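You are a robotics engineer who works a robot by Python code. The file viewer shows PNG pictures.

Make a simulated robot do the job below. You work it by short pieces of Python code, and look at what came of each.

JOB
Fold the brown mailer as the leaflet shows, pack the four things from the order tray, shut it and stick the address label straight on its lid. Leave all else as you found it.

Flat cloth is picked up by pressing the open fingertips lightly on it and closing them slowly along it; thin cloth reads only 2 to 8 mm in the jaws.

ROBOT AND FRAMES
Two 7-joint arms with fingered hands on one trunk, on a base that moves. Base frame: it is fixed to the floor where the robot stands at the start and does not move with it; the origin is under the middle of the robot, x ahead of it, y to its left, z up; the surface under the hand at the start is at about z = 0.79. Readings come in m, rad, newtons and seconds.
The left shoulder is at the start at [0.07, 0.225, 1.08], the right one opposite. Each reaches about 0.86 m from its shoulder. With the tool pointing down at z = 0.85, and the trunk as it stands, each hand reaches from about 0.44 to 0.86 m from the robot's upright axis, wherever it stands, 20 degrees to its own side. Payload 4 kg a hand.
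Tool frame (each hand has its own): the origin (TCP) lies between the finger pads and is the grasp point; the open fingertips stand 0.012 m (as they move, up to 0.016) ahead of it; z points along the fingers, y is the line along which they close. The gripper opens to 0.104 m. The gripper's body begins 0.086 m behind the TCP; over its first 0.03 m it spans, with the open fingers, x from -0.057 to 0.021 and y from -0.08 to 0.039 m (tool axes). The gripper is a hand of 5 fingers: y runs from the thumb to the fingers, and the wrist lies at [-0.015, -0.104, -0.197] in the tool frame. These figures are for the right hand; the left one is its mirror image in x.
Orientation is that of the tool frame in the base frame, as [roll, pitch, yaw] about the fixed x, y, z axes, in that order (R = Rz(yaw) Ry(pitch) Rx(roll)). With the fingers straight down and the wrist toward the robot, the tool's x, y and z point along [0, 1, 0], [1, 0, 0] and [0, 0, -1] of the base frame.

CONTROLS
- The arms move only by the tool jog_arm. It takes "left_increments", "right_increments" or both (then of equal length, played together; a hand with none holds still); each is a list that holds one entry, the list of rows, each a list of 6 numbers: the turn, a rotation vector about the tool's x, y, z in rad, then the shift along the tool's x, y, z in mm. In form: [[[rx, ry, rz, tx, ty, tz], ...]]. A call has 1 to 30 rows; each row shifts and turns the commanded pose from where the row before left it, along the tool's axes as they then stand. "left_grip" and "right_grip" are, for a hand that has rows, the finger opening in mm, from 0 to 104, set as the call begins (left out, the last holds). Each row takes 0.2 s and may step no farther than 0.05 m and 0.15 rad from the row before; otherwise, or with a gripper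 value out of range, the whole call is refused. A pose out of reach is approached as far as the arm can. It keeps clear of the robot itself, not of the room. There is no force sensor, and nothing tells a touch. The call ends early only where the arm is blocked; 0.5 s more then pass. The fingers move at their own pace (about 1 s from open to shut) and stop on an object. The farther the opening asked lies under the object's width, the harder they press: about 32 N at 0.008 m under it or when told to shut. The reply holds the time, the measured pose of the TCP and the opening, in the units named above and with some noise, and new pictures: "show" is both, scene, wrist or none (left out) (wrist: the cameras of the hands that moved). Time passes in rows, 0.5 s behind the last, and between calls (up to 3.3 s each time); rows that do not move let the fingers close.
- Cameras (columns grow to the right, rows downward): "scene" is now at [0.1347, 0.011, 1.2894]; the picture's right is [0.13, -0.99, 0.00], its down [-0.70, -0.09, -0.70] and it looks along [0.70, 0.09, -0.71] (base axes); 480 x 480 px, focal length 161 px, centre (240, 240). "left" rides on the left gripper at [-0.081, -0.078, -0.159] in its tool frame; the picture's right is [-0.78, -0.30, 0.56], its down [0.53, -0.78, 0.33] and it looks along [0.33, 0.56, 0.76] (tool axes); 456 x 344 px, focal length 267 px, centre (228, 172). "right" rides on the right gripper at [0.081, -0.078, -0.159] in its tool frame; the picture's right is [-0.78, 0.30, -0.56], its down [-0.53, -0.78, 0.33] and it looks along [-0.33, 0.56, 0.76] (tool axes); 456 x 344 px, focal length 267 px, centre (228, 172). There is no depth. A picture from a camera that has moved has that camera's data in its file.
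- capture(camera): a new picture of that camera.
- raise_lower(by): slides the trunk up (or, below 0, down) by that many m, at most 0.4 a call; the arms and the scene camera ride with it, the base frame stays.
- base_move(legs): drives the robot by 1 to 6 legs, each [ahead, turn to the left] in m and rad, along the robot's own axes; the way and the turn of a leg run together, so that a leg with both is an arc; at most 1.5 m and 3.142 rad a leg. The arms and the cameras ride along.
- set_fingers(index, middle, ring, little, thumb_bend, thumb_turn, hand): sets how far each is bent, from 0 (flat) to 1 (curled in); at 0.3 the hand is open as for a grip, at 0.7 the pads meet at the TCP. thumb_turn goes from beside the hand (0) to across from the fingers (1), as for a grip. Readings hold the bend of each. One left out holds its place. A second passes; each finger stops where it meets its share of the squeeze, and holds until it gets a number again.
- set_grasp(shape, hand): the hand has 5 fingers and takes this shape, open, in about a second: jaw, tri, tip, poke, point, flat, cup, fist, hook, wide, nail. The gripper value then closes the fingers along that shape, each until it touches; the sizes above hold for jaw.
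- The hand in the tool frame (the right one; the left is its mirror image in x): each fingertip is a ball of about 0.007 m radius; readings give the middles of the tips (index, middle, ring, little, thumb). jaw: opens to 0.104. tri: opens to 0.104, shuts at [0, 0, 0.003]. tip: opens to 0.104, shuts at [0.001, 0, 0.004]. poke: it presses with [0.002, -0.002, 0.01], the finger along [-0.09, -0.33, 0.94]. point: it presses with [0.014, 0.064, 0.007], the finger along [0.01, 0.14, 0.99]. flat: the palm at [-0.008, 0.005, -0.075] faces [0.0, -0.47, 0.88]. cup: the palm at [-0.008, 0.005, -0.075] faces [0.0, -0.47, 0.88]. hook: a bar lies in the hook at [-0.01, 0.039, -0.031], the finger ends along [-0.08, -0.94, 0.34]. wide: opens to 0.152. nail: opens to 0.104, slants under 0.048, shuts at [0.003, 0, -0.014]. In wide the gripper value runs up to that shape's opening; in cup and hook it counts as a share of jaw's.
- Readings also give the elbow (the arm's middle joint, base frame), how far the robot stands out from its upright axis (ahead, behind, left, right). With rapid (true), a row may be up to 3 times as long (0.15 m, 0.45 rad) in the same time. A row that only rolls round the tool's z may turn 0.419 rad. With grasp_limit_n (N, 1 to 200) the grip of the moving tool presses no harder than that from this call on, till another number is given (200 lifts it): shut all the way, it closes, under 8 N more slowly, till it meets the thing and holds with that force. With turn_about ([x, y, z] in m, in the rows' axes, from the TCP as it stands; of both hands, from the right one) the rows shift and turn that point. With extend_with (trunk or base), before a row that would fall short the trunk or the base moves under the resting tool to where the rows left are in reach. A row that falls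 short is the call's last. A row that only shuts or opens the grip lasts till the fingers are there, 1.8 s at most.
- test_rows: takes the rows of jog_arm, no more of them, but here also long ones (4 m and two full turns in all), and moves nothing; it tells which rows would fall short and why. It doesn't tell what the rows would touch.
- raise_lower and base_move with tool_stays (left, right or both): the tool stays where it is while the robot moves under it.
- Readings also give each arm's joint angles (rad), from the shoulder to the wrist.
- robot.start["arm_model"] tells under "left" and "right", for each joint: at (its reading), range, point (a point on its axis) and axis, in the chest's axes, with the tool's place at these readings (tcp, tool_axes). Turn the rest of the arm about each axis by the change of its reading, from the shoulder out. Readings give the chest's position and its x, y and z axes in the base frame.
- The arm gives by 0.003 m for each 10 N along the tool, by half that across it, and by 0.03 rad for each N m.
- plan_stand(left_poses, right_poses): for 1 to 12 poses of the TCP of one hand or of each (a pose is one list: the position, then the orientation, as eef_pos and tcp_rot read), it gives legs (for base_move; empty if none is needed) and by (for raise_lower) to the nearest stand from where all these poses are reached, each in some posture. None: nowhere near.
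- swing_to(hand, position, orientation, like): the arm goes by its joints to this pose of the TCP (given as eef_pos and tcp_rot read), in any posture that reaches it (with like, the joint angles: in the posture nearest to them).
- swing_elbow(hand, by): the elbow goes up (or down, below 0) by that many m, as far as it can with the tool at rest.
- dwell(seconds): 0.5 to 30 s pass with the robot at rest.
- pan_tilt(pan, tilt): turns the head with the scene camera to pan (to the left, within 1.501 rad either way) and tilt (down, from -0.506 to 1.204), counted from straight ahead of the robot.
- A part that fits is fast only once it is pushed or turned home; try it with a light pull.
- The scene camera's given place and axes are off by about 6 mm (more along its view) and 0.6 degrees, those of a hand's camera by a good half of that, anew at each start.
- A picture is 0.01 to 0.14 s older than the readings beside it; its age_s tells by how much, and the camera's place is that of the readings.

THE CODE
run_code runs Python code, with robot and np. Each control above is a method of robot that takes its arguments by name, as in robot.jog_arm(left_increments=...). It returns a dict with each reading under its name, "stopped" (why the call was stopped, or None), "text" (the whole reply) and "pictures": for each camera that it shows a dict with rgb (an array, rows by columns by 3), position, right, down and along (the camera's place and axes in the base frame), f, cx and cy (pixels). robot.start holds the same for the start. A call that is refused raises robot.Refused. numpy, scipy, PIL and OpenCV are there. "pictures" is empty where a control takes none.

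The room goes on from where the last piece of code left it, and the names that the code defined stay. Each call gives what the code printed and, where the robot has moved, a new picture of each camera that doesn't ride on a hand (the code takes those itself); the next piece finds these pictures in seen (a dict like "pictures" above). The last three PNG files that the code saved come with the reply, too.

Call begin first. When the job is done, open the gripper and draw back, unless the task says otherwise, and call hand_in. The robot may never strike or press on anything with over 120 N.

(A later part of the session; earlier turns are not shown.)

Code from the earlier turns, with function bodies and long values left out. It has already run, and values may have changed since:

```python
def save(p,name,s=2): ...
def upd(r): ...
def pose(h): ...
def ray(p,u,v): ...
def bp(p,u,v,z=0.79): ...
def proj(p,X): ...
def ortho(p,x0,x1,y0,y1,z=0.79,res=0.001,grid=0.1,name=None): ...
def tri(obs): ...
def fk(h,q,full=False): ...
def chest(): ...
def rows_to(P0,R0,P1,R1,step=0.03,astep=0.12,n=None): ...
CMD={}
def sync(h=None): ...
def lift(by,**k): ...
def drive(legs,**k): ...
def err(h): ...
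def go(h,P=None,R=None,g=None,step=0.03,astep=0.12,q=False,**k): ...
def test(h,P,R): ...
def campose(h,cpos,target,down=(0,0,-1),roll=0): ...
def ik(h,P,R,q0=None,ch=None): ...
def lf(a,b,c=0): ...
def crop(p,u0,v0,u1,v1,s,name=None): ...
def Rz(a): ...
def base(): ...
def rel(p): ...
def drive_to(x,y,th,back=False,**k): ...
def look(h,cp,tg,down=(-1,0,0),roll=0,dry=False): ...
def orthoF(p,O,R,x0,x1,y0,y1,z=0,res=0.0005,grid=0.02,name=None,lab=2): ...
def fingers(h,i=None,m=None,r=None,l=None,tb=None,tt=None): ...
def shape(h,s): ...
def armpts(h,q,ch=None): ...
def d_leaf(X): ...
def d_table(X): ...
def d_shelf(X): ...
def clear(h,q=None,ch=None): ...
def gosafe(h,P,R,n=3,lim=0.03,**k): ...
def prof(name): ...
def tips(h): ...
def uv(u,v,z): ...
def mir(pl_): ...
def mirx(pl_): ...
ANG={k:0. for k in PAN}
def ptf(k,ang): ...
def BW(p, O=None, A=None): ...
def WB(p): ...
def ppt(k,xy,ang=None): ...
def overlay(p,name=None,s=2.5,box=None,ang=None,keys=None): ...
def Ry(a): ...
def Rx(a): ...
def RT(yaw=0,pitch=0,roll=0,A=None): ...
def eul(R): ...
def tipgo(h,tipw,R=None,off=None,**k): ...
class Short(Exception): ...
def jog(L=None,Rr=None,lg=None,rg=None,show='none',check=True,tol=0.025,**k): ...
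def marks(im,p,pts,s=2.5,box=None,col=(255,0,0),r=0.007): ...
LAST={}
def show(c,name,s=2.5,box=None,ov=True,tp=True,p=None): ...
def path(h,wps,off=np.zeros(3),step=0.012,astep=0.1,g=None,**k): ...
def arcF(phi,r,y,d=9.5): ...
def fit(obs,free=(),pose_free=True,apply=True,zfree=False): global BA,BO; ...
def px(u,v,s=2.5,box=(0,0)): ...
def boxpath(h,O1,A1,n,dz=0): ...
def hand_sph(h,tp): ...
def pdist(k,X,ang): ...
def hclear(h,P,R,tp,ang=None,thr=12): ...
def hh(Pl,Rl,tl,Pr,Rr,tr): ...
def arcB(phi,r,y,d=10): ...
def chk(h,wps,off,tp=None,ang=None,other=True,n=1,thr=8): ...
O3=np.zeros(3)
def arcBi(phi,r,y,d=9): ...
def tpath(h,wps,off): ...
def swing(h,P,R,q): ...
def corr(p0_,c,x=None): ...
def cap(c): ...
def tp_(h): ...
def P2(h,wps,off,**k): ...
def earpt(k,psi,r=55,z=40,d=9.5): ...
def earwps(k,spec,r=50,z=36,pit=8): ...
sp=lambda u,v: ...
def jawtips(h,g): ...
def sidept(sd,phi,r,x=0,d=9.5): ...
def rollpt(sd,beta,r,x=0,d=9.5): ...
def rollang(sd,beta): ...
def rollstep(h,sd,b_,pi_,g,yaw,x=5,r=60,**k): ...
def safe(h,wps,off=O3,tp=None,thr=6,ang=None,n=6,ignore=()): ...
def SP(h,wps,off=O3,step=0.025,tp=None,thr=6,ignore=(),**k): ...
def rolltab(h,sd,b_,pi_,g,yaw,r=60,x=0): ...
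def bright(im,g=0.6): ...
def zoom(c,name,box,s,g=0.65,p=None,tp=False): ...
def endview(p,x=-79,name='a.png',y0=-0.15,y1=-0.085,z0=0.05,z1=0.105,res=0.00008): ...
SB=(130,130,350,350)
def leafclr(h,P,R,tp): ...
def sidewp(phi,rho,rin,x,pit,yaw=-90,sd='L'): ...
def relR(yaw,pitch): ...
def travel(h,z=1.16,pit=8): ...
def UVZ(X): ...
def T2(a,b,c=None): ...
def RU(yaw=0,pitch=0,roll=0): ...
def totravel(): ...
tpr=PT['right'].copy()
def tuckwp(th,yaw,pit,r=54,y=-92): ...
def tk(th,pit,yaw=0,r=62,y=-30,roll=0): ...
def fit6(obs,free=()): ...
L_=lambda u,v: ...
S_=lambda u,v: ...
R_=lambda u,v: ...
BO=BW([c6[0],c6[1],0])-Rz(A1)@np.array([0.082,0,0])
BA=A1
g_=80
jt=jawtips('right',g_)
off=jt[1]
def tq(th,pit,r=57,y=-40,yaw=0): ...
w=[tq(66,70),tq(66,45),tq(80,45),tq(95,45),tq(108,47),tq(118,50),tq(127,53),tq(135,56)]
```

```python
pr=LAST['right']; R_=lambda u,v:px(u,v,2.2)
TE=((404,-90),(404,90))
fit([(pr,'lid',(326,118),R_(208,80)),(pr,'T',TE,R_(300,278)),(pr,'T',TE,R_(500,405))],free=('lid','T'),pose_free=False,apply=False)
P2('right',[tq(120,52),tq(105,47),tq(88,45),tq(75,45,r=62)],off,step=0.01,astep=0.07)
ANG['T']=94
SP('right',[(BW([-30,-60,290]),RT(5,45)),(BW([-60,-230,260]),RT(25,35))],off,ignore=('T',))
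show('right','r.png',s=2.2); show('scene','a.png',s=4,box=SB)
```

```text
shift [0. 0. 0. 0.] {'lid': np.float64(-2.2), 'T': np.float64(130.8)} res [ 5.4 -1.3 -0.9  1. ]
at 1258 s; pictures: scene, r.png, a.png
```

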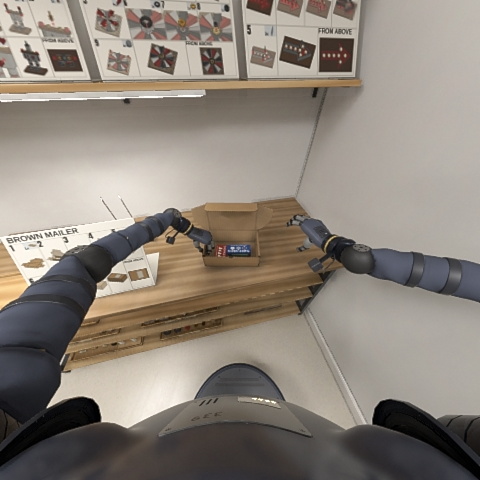

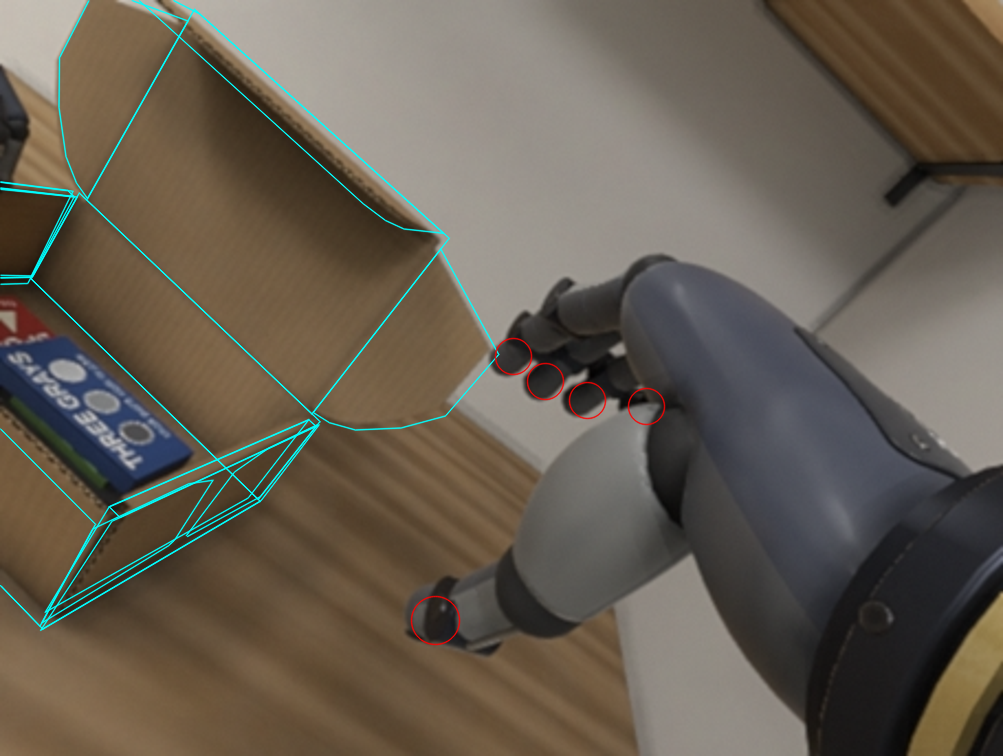

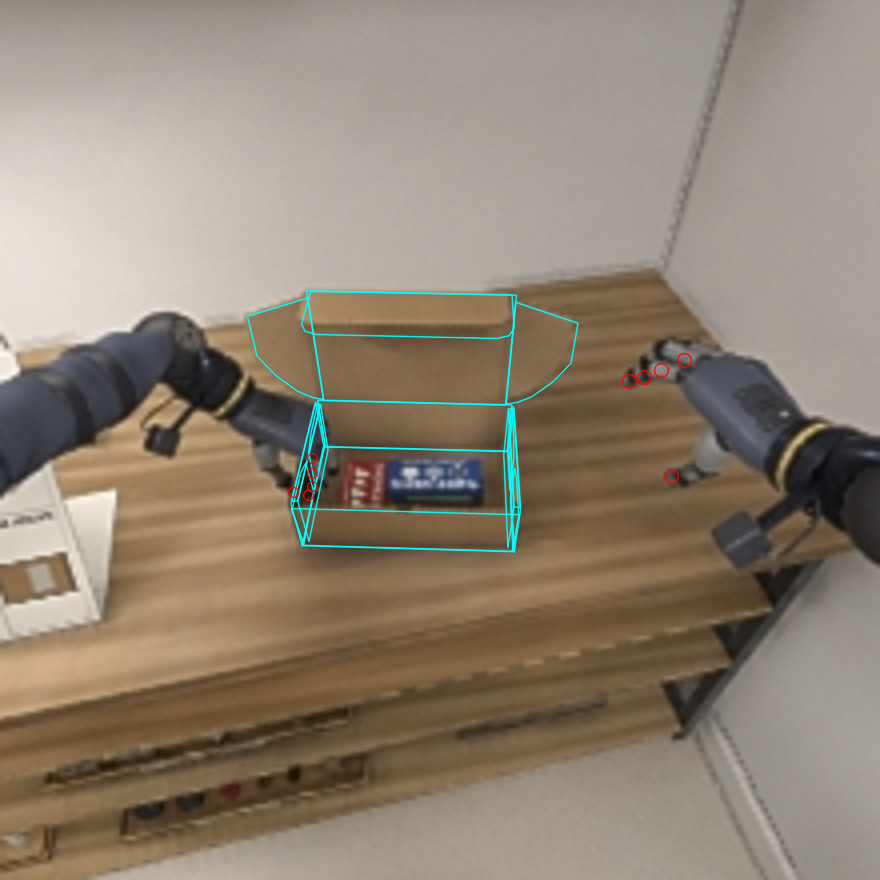

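```python
pr=LAST['right']; ps=LAST['scene']; S_=lambda u,v:px(u,v,4,SB)
fit([(pr,'T',TE,R_(260,97)),(pr,'T',TE,R_(380,205)),(ps,'T',TE,S_(400,325))],free=('T',),pose_free=False)
zoom('right','r.png',(0,0,250,320),3.2,p=pr)
tprr=tpr; off=tprr[0]
def wq(h,th,yaw,pit,s=238,r=56,roll=0,d=-10):
    k='WR' if h=='right' else 'WL'; sg=-1 if h=='right' else 1
    return (BW(ppt(k,(s,sg*(118+r),d),{**ANG,k:th})[0]),RT(-sg*yaw,pit,roll),{k:max(th,0)})
for nm,tp,o_,w in [('point',tpr,tpr[0],[wq('right',-20,70,20),wq('right',0,70,20),wq('right',25,68,22),wq('right',50,65,28),wq('right',75,60,35),wq('right',100,55,45),wq('right',120,50,50)]),
                ('jaw',jawtips('right',100),jawtips('right',100)[0],[wq('right',-20,25,5,s=250),wq('right',0,25,5,s=250),wq('right',25,30,10,s=250),wq('right',50,40,20,s=250),wq('right',75,50,35,s=250),wq('right',100,50,45,s=250),wq('right',120,50,50,s=250)])]:
    print(nm); chk('right',w,o_,tp=tp,thr=8)
```

```text
shift [0. 0. 0. 0.] {'T': np.float64(89.9)} res [-0.3 -0.1  1.6]
point
0 [ 119. -167.  154.] {'WR': (5, 'thumb')} IK 0.018 0.09  
1 [ 100. -174.  155.] {'WR': (-7, 'idx')} IK 0.010 0.05  
2 [  76. -173.  157.] {'WR': (0, 'idx')}   
3 [  54. -162.  158.] {'WR': (0, 'idx')}   
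4 [  39. -142.  158.] {'WR': (0, 'idx')}   
5 [  33. -118.  159.] {'WR': (0, 'idx')}   
6 [ 37. -99. 159.] {'WR': (0, 'idx')}   
jaw
0 [ 119. -167.  166.] {'WR': (-3, 'idx')}   
1 [ 101. -174.  167.] {'WR': (-9, 'idx')}   
2 [  76. -173.  169.] {'WR': (-9, 'idx')}   
3 [  54. -162.  170.] {'WR': (-3, 'idx')}   
4 [  39. -142.  170.] {'WR': (0, 'idx')}   
5 [  34. -118.  171.] {'WR': (0, 'idx')}   
6 [ 37. -99. 171.] {'WR': (0, 'idx')}
at 1258 s; pictures: r.png
```

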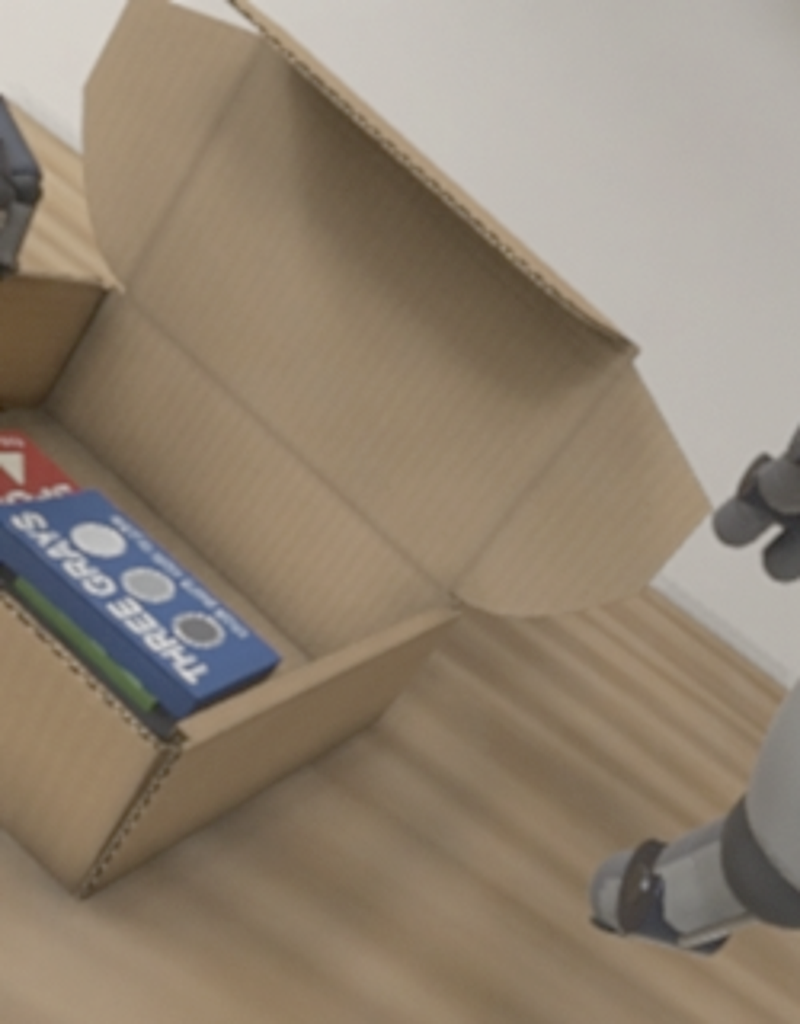

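```python
ANG['T']=88; ANG['F']=87
jt=jawtips('right',100); off=jt[0]
wR=[wq('right',-22,25,0,s=245,roll=22),wq('right',0,25,0,s=245,roll=22),wq('right',20,28,5,s=245,roll=20),wq('right',40,34,15,s=245,roll=15),wq('right',60,42,26,s=245,roll=8),wq('right',78,48,36,s=245),wq('right',95,50,43,s=245),wq('right',105,50,46,s=245),wq('right',115,50,48,s=245)]
app=[(BW([60,-260,250]),RT(25,15,15)),(BW([125,-235,200]),RT(25,0,22)),(BW([125,-195,170]),RT(25,0,22))]
chk('right',app+wR,off,tp=jt,thr=8); print(tpath('right',app+wR,off))
q=None
for w_ in app+wR:
    q,a,b=ik('right',w_[0]-w_[1]@off,w_[1],q); print(q.round(2),clear('right',q)['rwall'])
```

```text
0 [  60. -260.  250.] {}   
1 [ 125. -235.  200.] {}   
2 [ 125. -195.  170.] {}   
3 [ 121. -166.  161.] {}   
4 [ 101. -174.  162.] {'WR': (-7, 'idx')}   
5 [  81. -174.  163.] {'WR': (-3, 'idx')}   
6 [  62. -167.  164.] {'WR': (0, 'idx')}   
7 [  47. -155.  165.] {'WR': (0, 'idx')}   
8 [  38. -139.  166.] {'WR': (0, 'idx')}   
9 [  34. -123.  166.] {'WR': (0, 'idx')}   
10 [  34. -113.  166.] {'WR': (0, 'idx')}   
11 [  36. -103.  166.] {'WR': (0, 'idx')}   
every row is in reach
[ 1.31  0.99 -1.35  1.49  1.59 -0.63  0.13] (0.085, 'upper')
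[ 1.35  0.54 -1.25  0.71  1.84 -1.03 -0.29] (0.14, 'fore')
[ 1.3   0.48 -1.27  0.73  1.81 -0.95 -0.24] (0.179, 'fore')
[ 1.29  0.46 -1.3   0.78  1.77 -0.9  -0.17] (0.193, 'upper')
[ 1.28  0.56 -1.32  0.95  1.75 -0.88 -0.08] (0.169, 'upper')
[ 1.23  0.67 -1.32  1.15  1.69 -0.76 -0.03] (0.145, 'upper')
[ 1.14  0.76 -1.31  1.34  1.6  -0.56 -0.07] (0.126, 'upper')
[ 0.99  0.79 -1.21  1.41  1.69 -0.39 -0.4 ] (0.124, 'upper')
[ 0.75  0.71 -0.91  1.38  1.89 -0.39 -0.96] (0.147, 'upper')
[ 0.61  0.59 -0.7   1.32  2.03 -0.47 -1.27] (0.179, 'upper')
[ 0.57  0.53 -0.64  1.3   2.07 -0.48 -1.38] (0.196, 'upper')
[ 0.56  0.48 -0.6   1.27  2.09 -0.5  -1.45] (0.209, 'upper')
at 1258 s; pictures: scene
```

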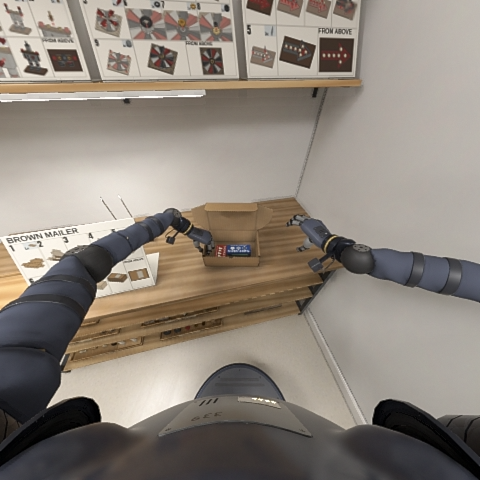

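```python
SP('right',app,off,g=100,tp=jt)
P2('right',wR[:5],off,step=0.008,astep=0.07)
ANG['WR']=60
print(WB(tips('right')).round(1),err('right'),err('left'),clear('right')['rwall'])
show('left','l.png',s=2.2); show('right','r.png',s=2.2); show('scene','a.png',s=4,box=SB)
```

```text
[[  43.5 -160.1  157.5]
 [  60.2 -168.6  160.7]
 [  71.1 -181.9  162. ]
 [  75.7 -200.7  175.5]
 [ -28.9 -223.6  115.2]] (array([ 1.6, -1.5, -1. ]), array([ 0.2,  0.2, -0.1])) (array([ 1.5, -2.8,  1.1]), array([-0.1, -0. , -0.3])) (0.142, 'upper')
at 1266 s; pictures: scene, l.png, r.png, a.png
```

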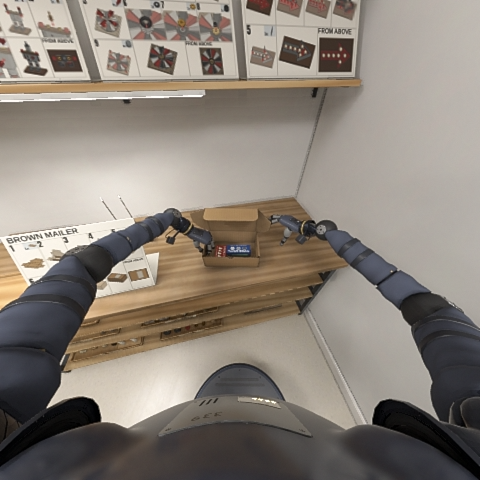

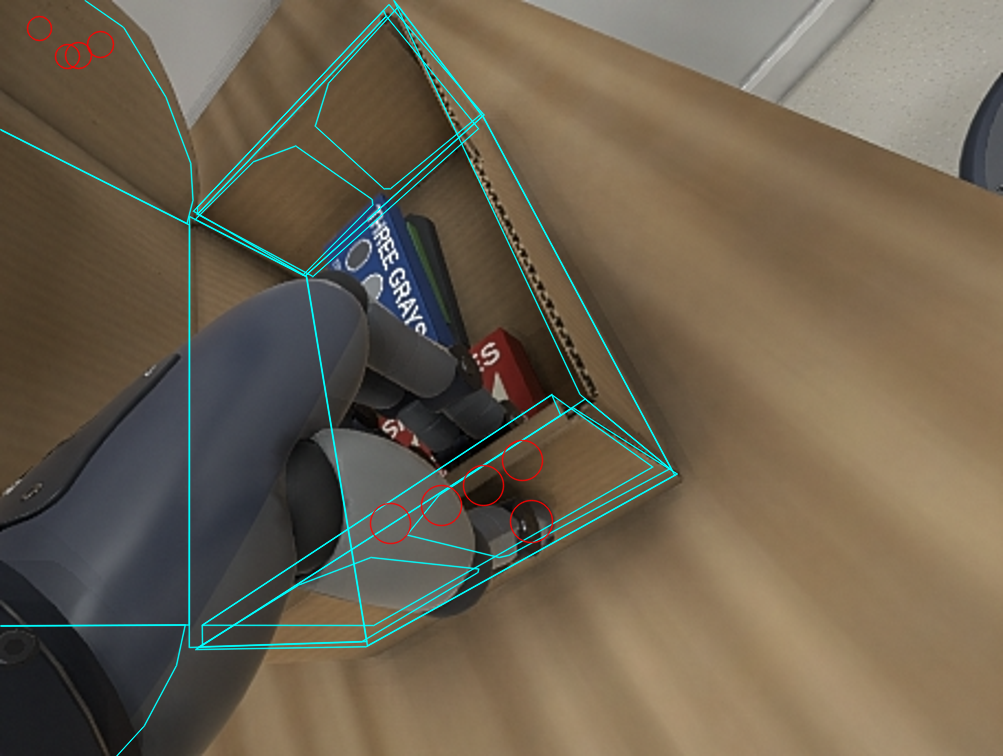

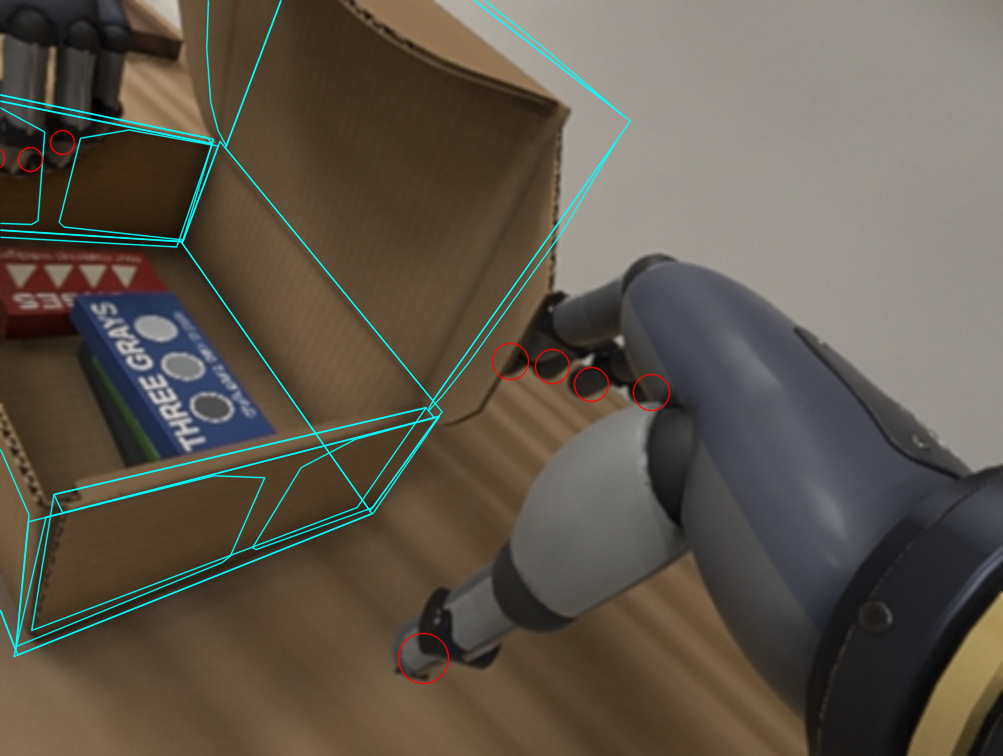

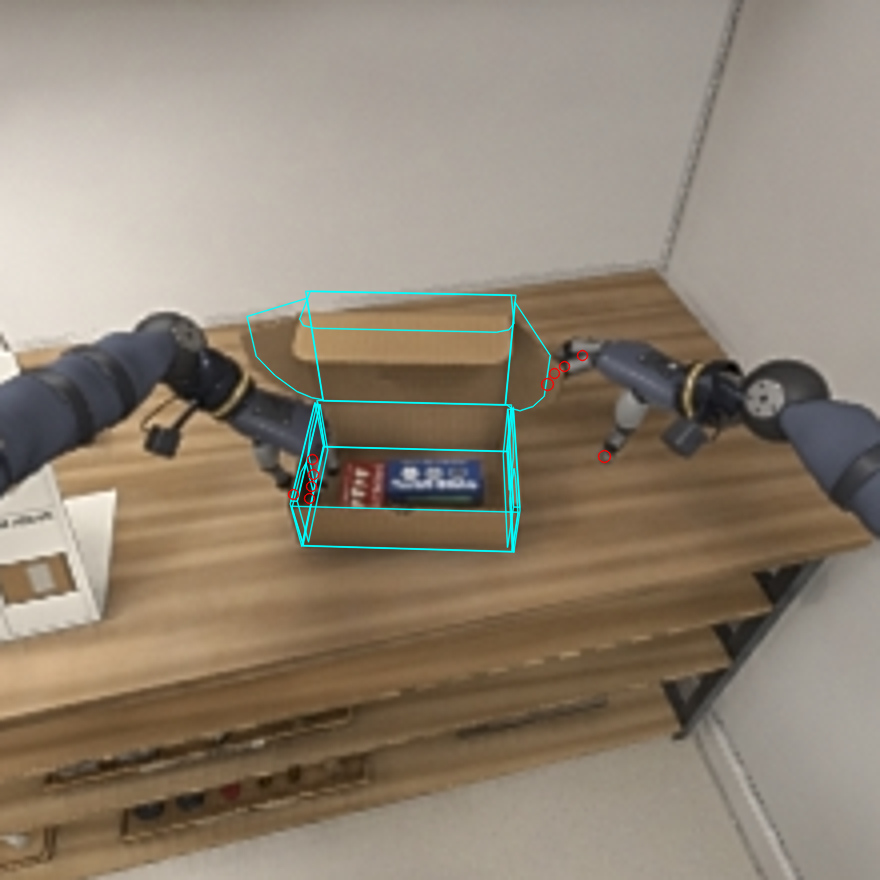

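```python
pr=LAST['right']; ps=LAST['scene']; pl=LAST['left']
fit([(pr,'lid',(326,-118),R_(566,108)),(ps,'lid',((326,-100),(326,100)),S_(410,312)),(ps,'T',TE,S_(400,362)),(pr,'WR',(291,-192),R_(553,292)),(pl,'WR',((205,-174),(234,-192)),R_(150,38))],free=('lid','WR','T'),pose_free=False)
Rk,tk_=ptf('WR',ANG); print(((WB(tips('right'))-tk_)@Rk).round(1))
show('right','r.png',s=2.2,p=pr); show('left','l.png',s=2.2,p=pl)
```

```text
shift [0. 0. 0. 0.] {'lid': np.float64(13.6), 'WR': np.float64(42.2), 'T': np.float64(81.0)} res [ 6.6 -2.5  0.6  0.  -0.9  4.8 -2.5]
[[ 246.3 -168.3   -7.1]
 [ 246.3 -163.3  -25.4]
 [ 245.6 -165.8  -42.5]
 [ 258.  -175.   -60.3]
 [ 217.9 -268.4    8.7]]
at 1266 s; pictures: r.png, l.png
```

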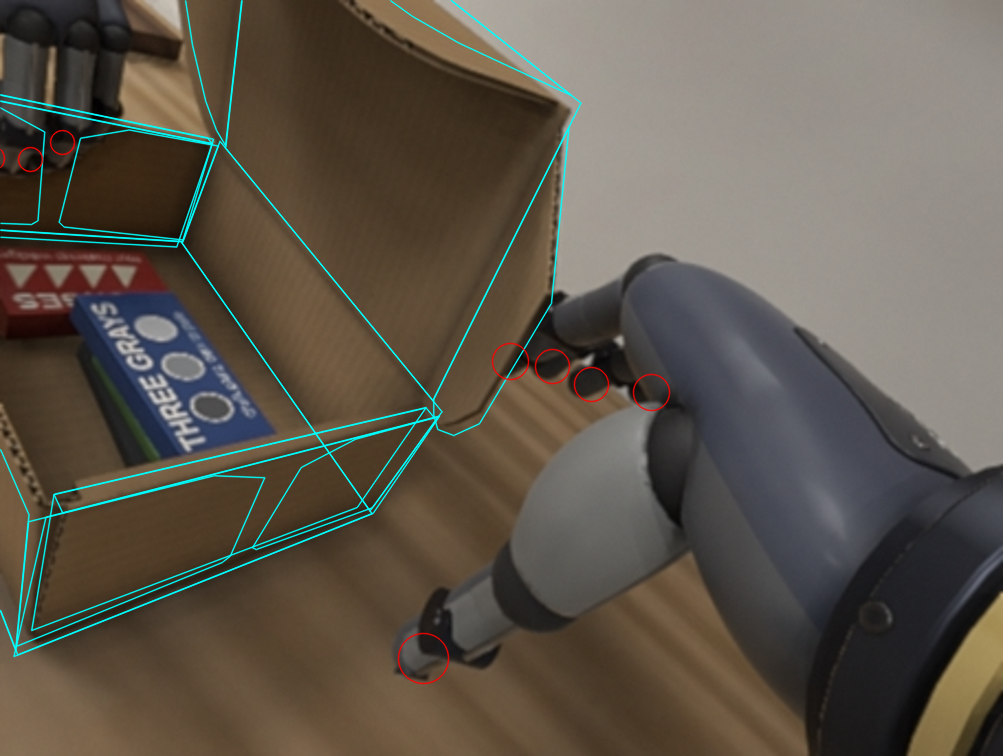

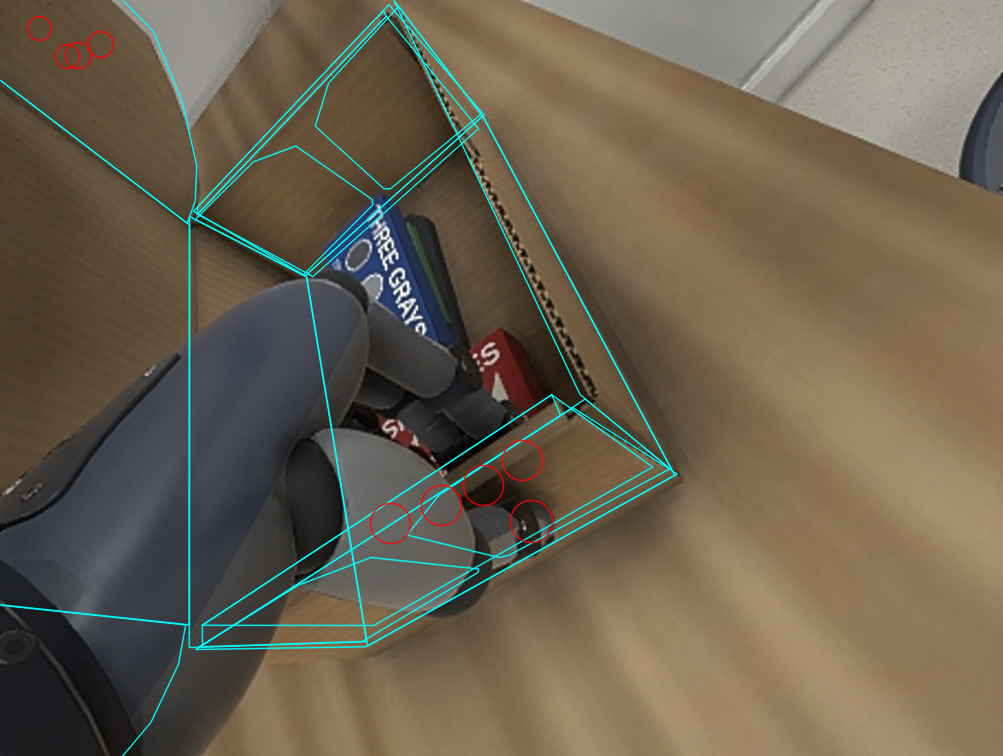

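```python
def wq2(h,th,lid,yaw,pit,**k):
    l0=ANG['lid']; ANG['lid']=lid; o=wq(h,th,yaw,pit,**k); ANG['lid']=l0; o[2]['lid']=lid; return o
w2=[wq2('right',58,9,44,28,s=246,r=49,roll=6),wq2('right',72,5,47,34,s=246,r=50),wq2('right',85,3,50,40,s=246,r=50),wq2('right',96,2,50,44,s=246,r=50),wq2('right',106,1,50,46,s=246,r=50),wq2('right',116,1,50,48,s=246,r=50)]
ANG['T']=86
chk('right',w2,off,tp=jt,thr=8)
P2('right',w2,off,step=0.006,astep=0.06)
ANG['WR']=114; ANG['lid']=2
print(WB(tips('right')).round(1),err('right'),err('left'),clear('right')['rwall'])
show('left','l.png',s=2.2); show('right','r.png',s=2.2); show('scene','a.png',s=4,box=SB)
```

```text
0 [  42. -152.  160.] {'WR': (0, 'idx')}   
1 [  39. -143.  162.] {'WR': (0, 'idx')}   
2 [  37. -132.  164.] {'WR': (0, 'idx')}   
3 [  37. -123.  165.] {'WR': (0, 'idx')}   
4 [  38. -114.  166.] {'WR': (0, 'idx')}   
5 [  40. -105.  166.] {'WR': (0, 'idx')}   
[[  37.8 -109.   156.3]
 [  54.7 -116.5  163. ]
 [  66.3 -129.   166.2]
 [  68.5 -149.6  177.5]
 [  -4.8 -168.5   80.7]] (array([ 1.2, -1. , -1.5]), array([-0.2,  0.3, -0.2])) (array([ 1.8, -1.6,  2.2]), array([-0.3, -0. ,  0. ])) (0.218, 'upper')
at 1270 s; pictures: scene, l.png, r.png, a.png
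```

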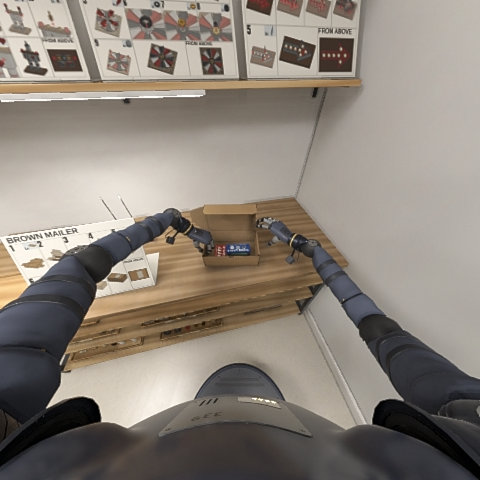

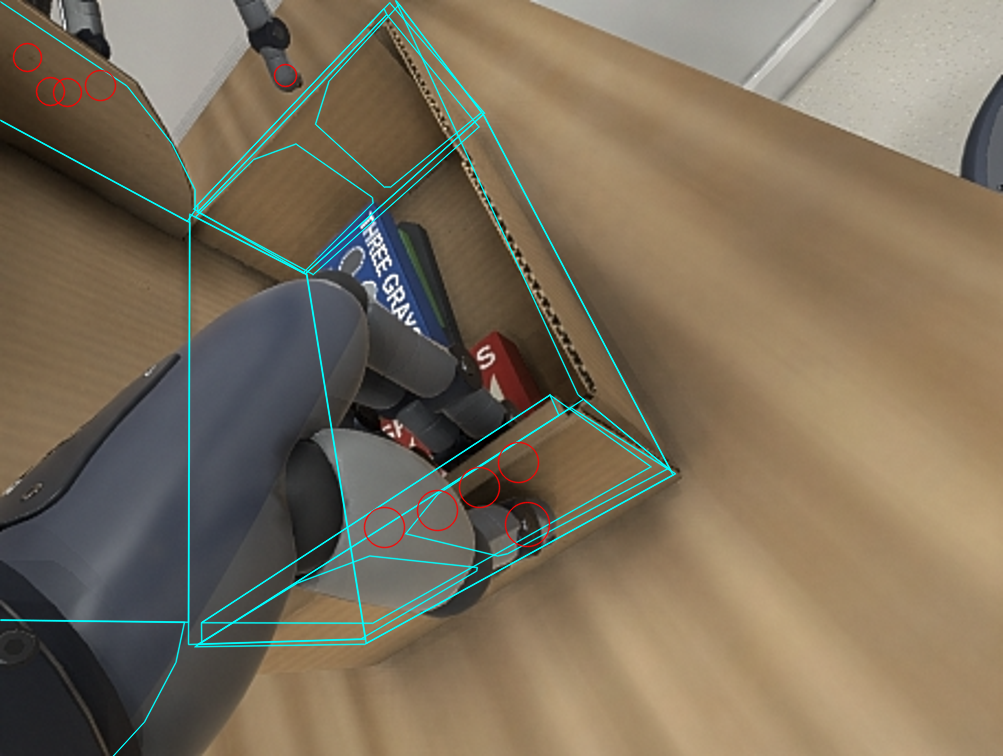

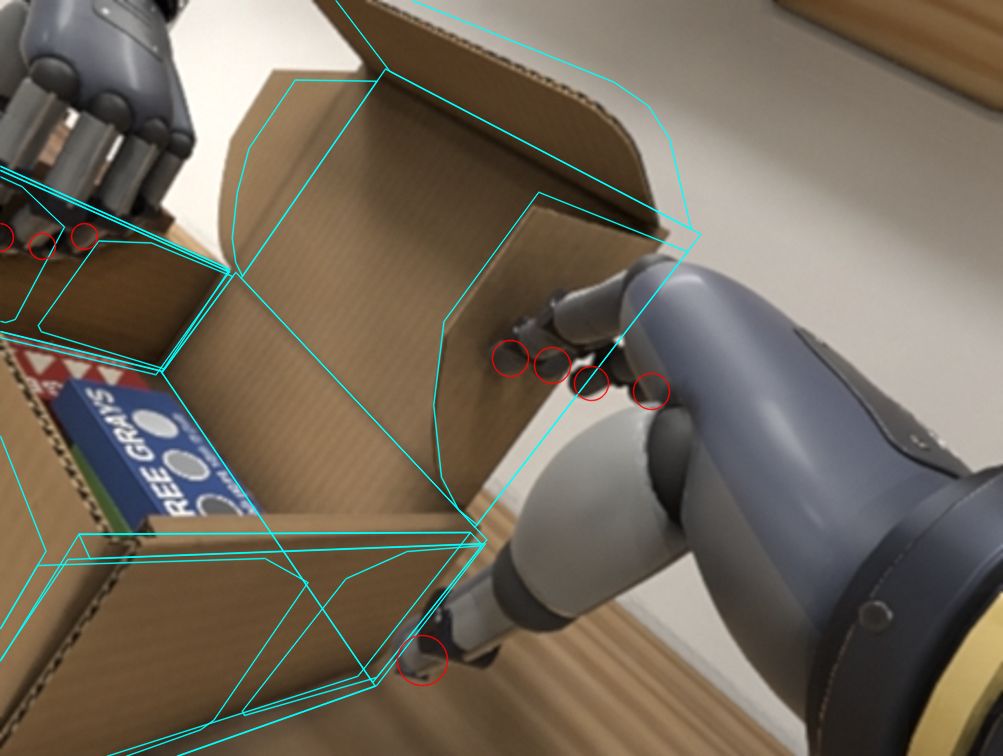

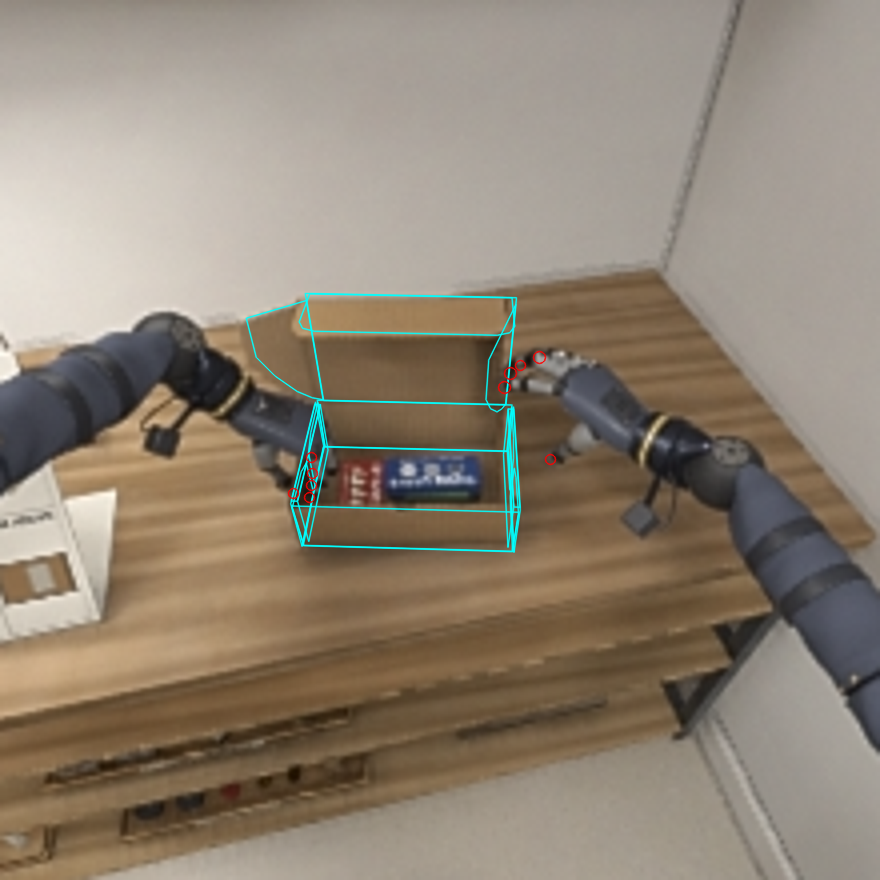

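```python
P2('right',[wq2('right',124,1,50,48,s=246,r=50)],off,step=0.004)
show('right','r0.png',s=2.2)
P2('right',[wq2('right',105,2,50,46,s=246,r=50),wq2('right',85,2,50,42,s=246,r=50),wq2('right',60,2,50,38,s=246,r=52),wq2('right',45,2,48,35,s=246,r=70)],off,step=0.01)
ANG['WR']=76
show('left','l.png',s=2.2); show('right','r.png',s=2.2); show('scene','a.png',s=4,box=SB)
```

```text
at 1273 s; pictures: scene, l.png, r.png, a.png
```

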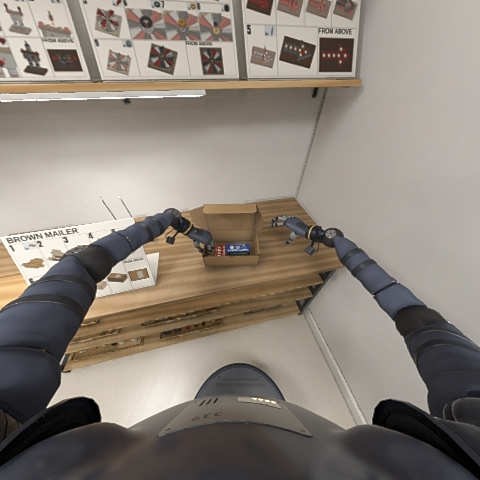

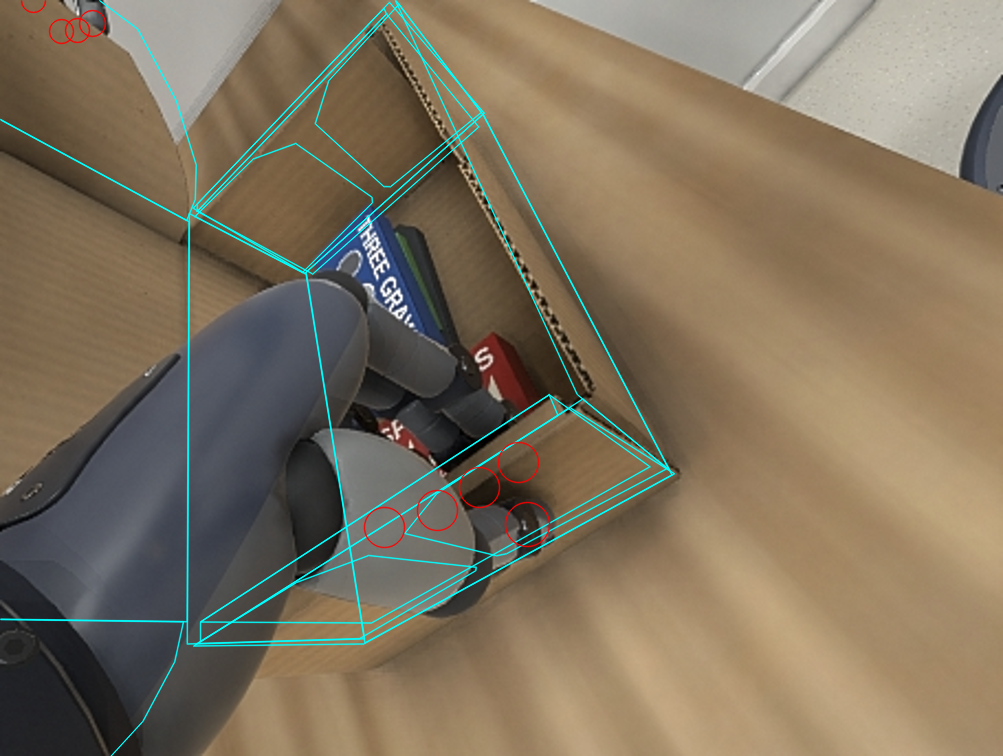

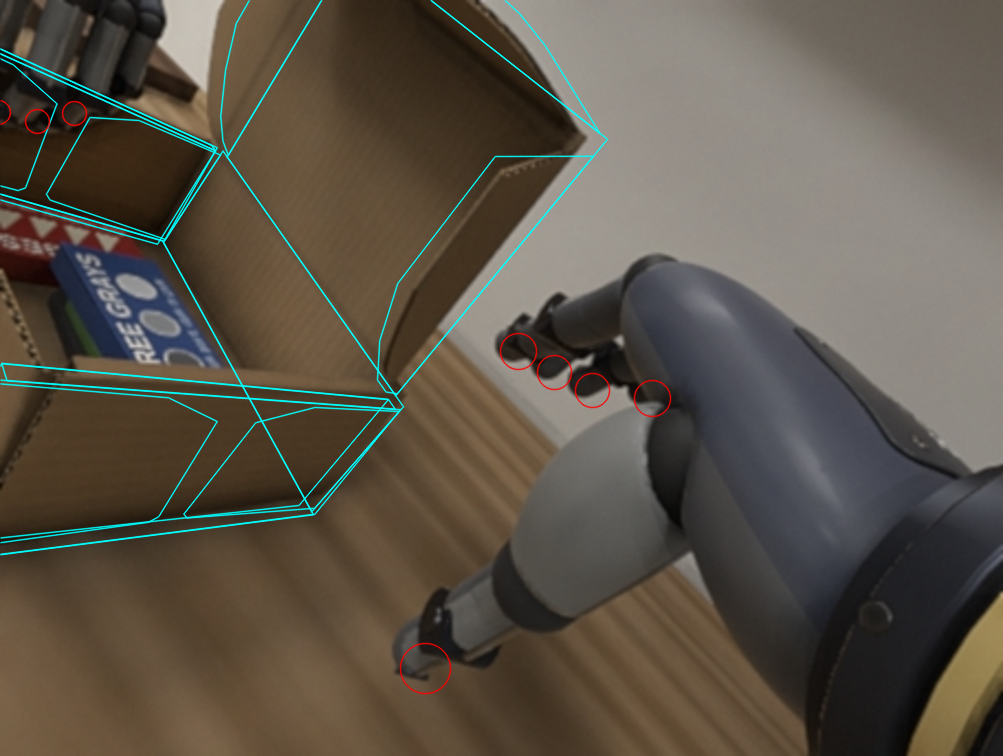

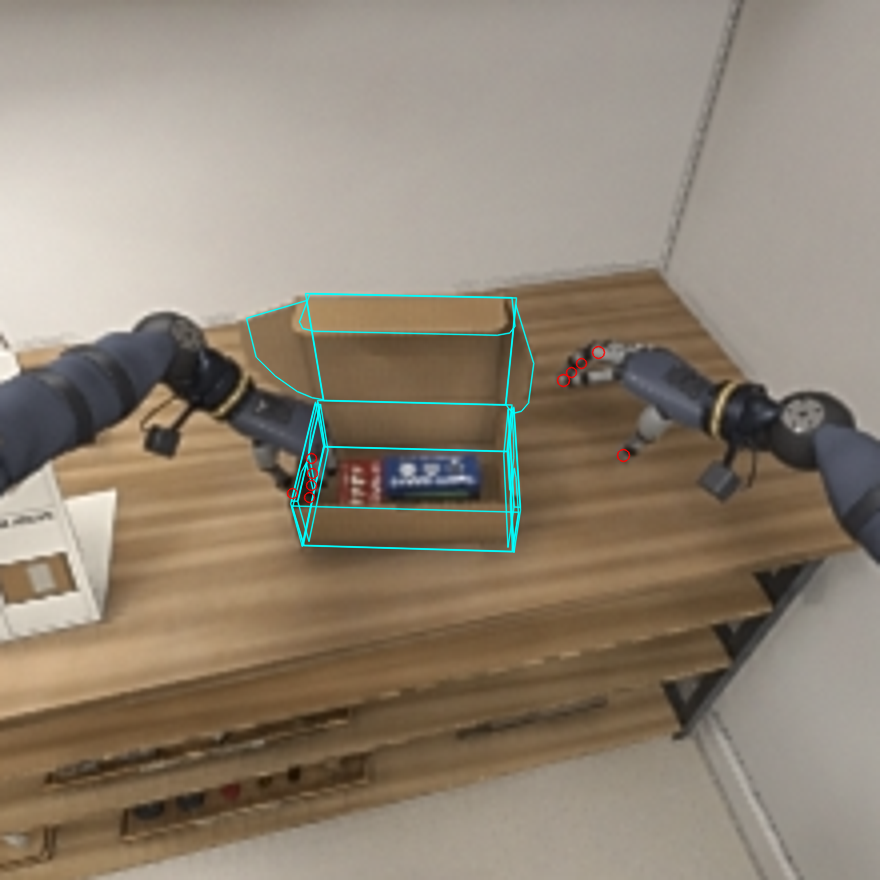

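```python
pr=LAST['right']; ps=LAST['scene']; pl=LAST['left']
obs=[(pr,'F',(-165.5,-126),R_(50,372)),(pr,'lid',(326,-118),R_(582,137)),(pr,'WR',(291,-192),R_(500,173)),
(pl,'F',(-165.5,-126),R_(381,22)),(pl,'F',(-165.5,126),R_(594,392)),(pl,'base',(-84,129,-2),R_(680,472)),(pl,'lid',((170,-118),(300,-118)),R_(2,151)),(pl,'lid',((170,-118),(300,-118)),R_(180,240)),(pl,'WR',((205,-174),(234,-192)),R_(130,68)),
(ps,'lid',(326,118),S_(297,297)),(ps,'WL',(291,192),S_(240,319)),(ps,'T',TE,S_(400,333))]
fit(obs,free=('lid','WR','F','T'))
print(BO,np.degrees(BA))
show('left','l.png',s=2.2,p=pl); show('right','r.png',s=2.2,p=pr); show('scene','a.png',s=4,box=SB,p=ps)
```

```text
shift [ 5.1  7.3  4.1 -0. ] {'lid': np.float64(5.1), 'WR': np.float64(71.6), 'F': np.float64(87.5), 'T': np.float64(81.7)} res [-4.3  1.2  4.9 -3.4 -0.1  0.2 -3.9 -0.2 -4.4 -0.7  3.5  0.1  2.   5.3 -1.8 -1.2  0.5 -1.9  1.6  0. ]
[ 0.7454 -0.4266  0.793 ] 9.361218041840445
at 1273 s; pictures: l.png, r.png, a.png
```

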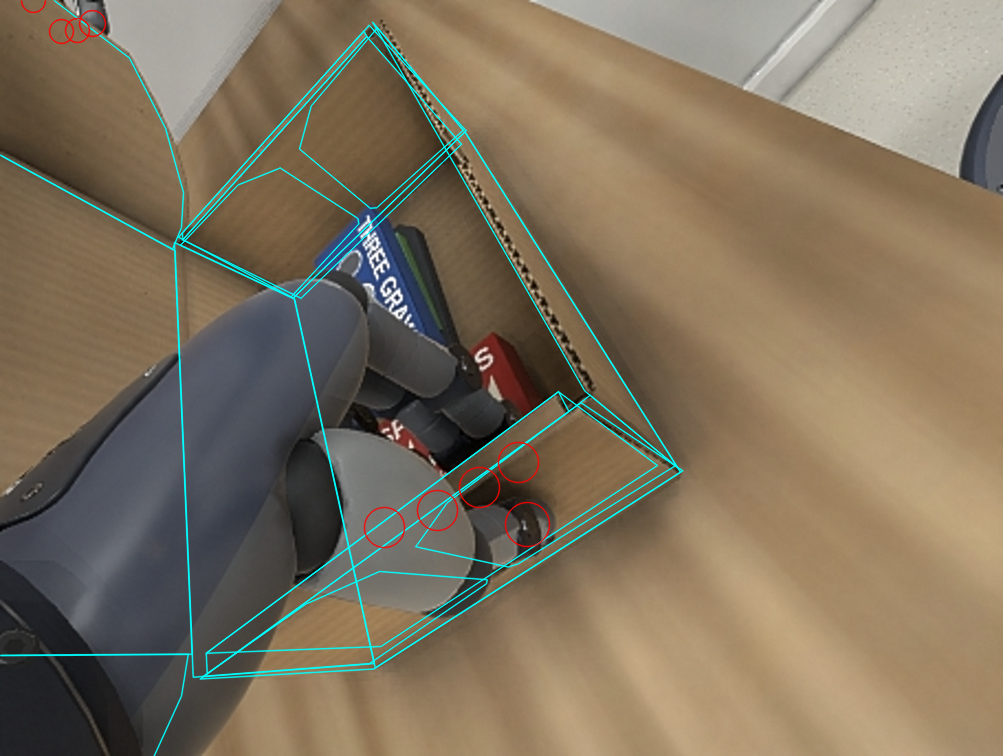

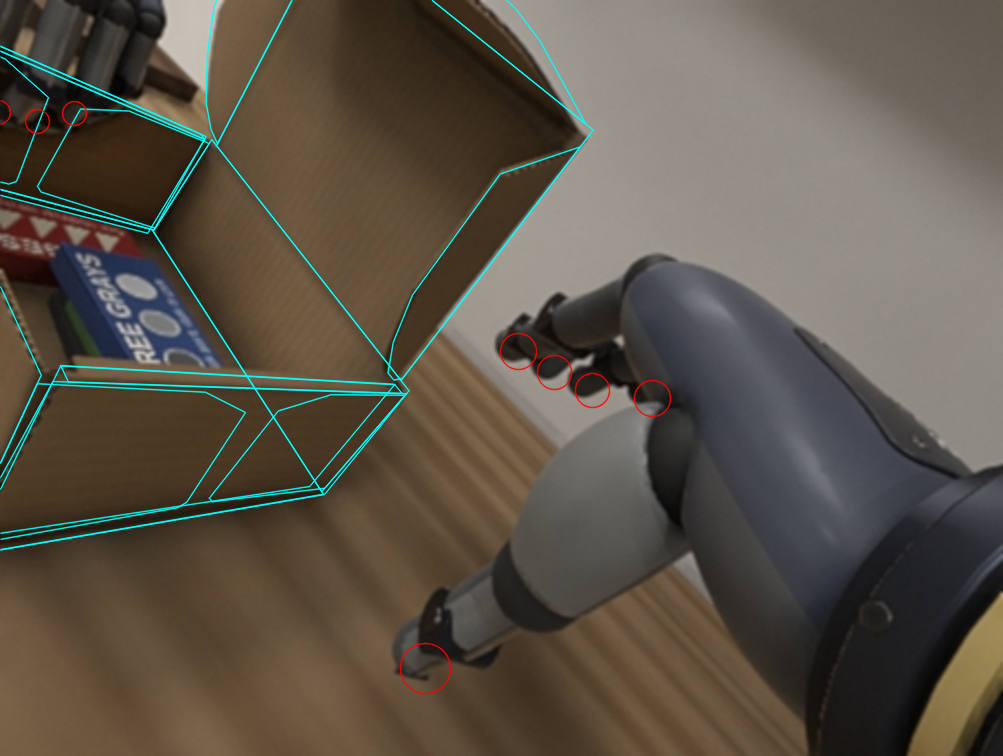

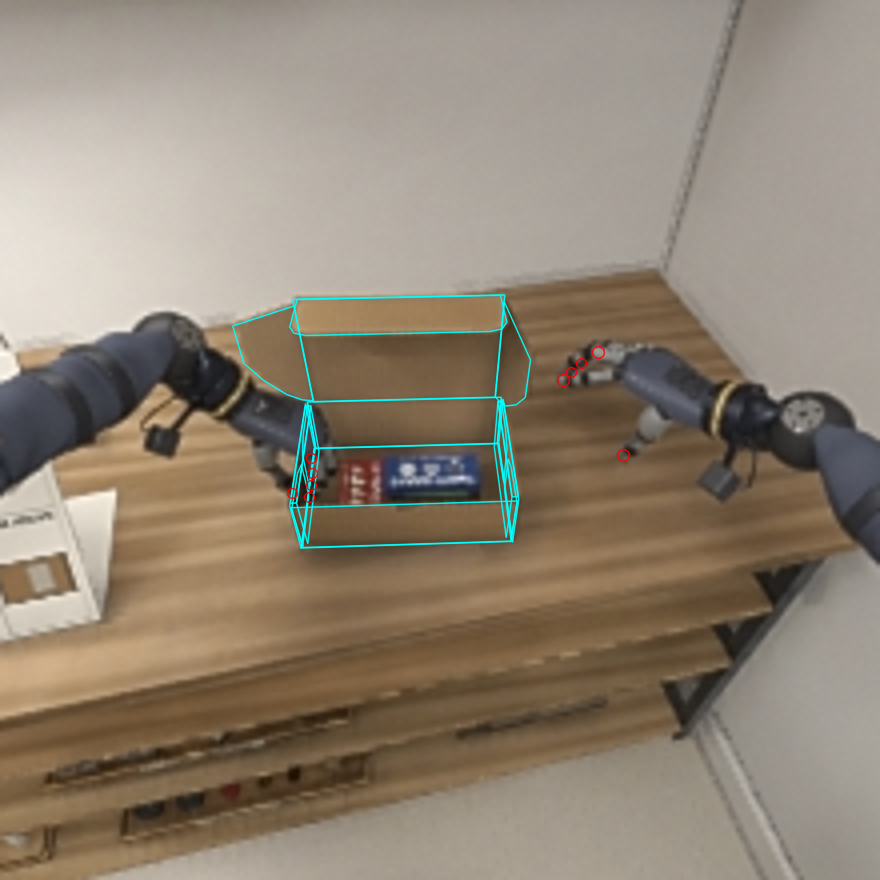

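```python
ANG['T']=85
go('left',CMD['left'][0]+[0,0,0.004],step=0.003,q=True)
go('left',g=45,q=True); upd(robot.dwell(seconds=0.5))
P0=WB(CMD['left'][0])
P2('left',[(BW([P0[0],P0[1],125]),None)],O3,step=0.015)
SP('left',[(BW([-60,160,170]),RT(-70,3)),(BW([-60,220,200]),RT(-35,18))])
wr=[(BW([-30,-250,170]),RT(35,25)),(BW([-95,-150,160]),RT(15,5)),(BW([-86,-40,125]),RT(0,0))]
chk('right',wr,O3,tp=jawtips('right',45))
SP('right',wr,g=45)
show('left','l.png',s=2.2); show('right','r.png',s=2.2); show('scene','a.png',s=4,box=SB)
```

```text
0 [ -30. -250.  170.] {}   
1 [ -95. -150.  160.] {}   
2 [-86. -40. 125.] {}
at 1284 s; pictures: scene, l.png, r.png, a.png
```

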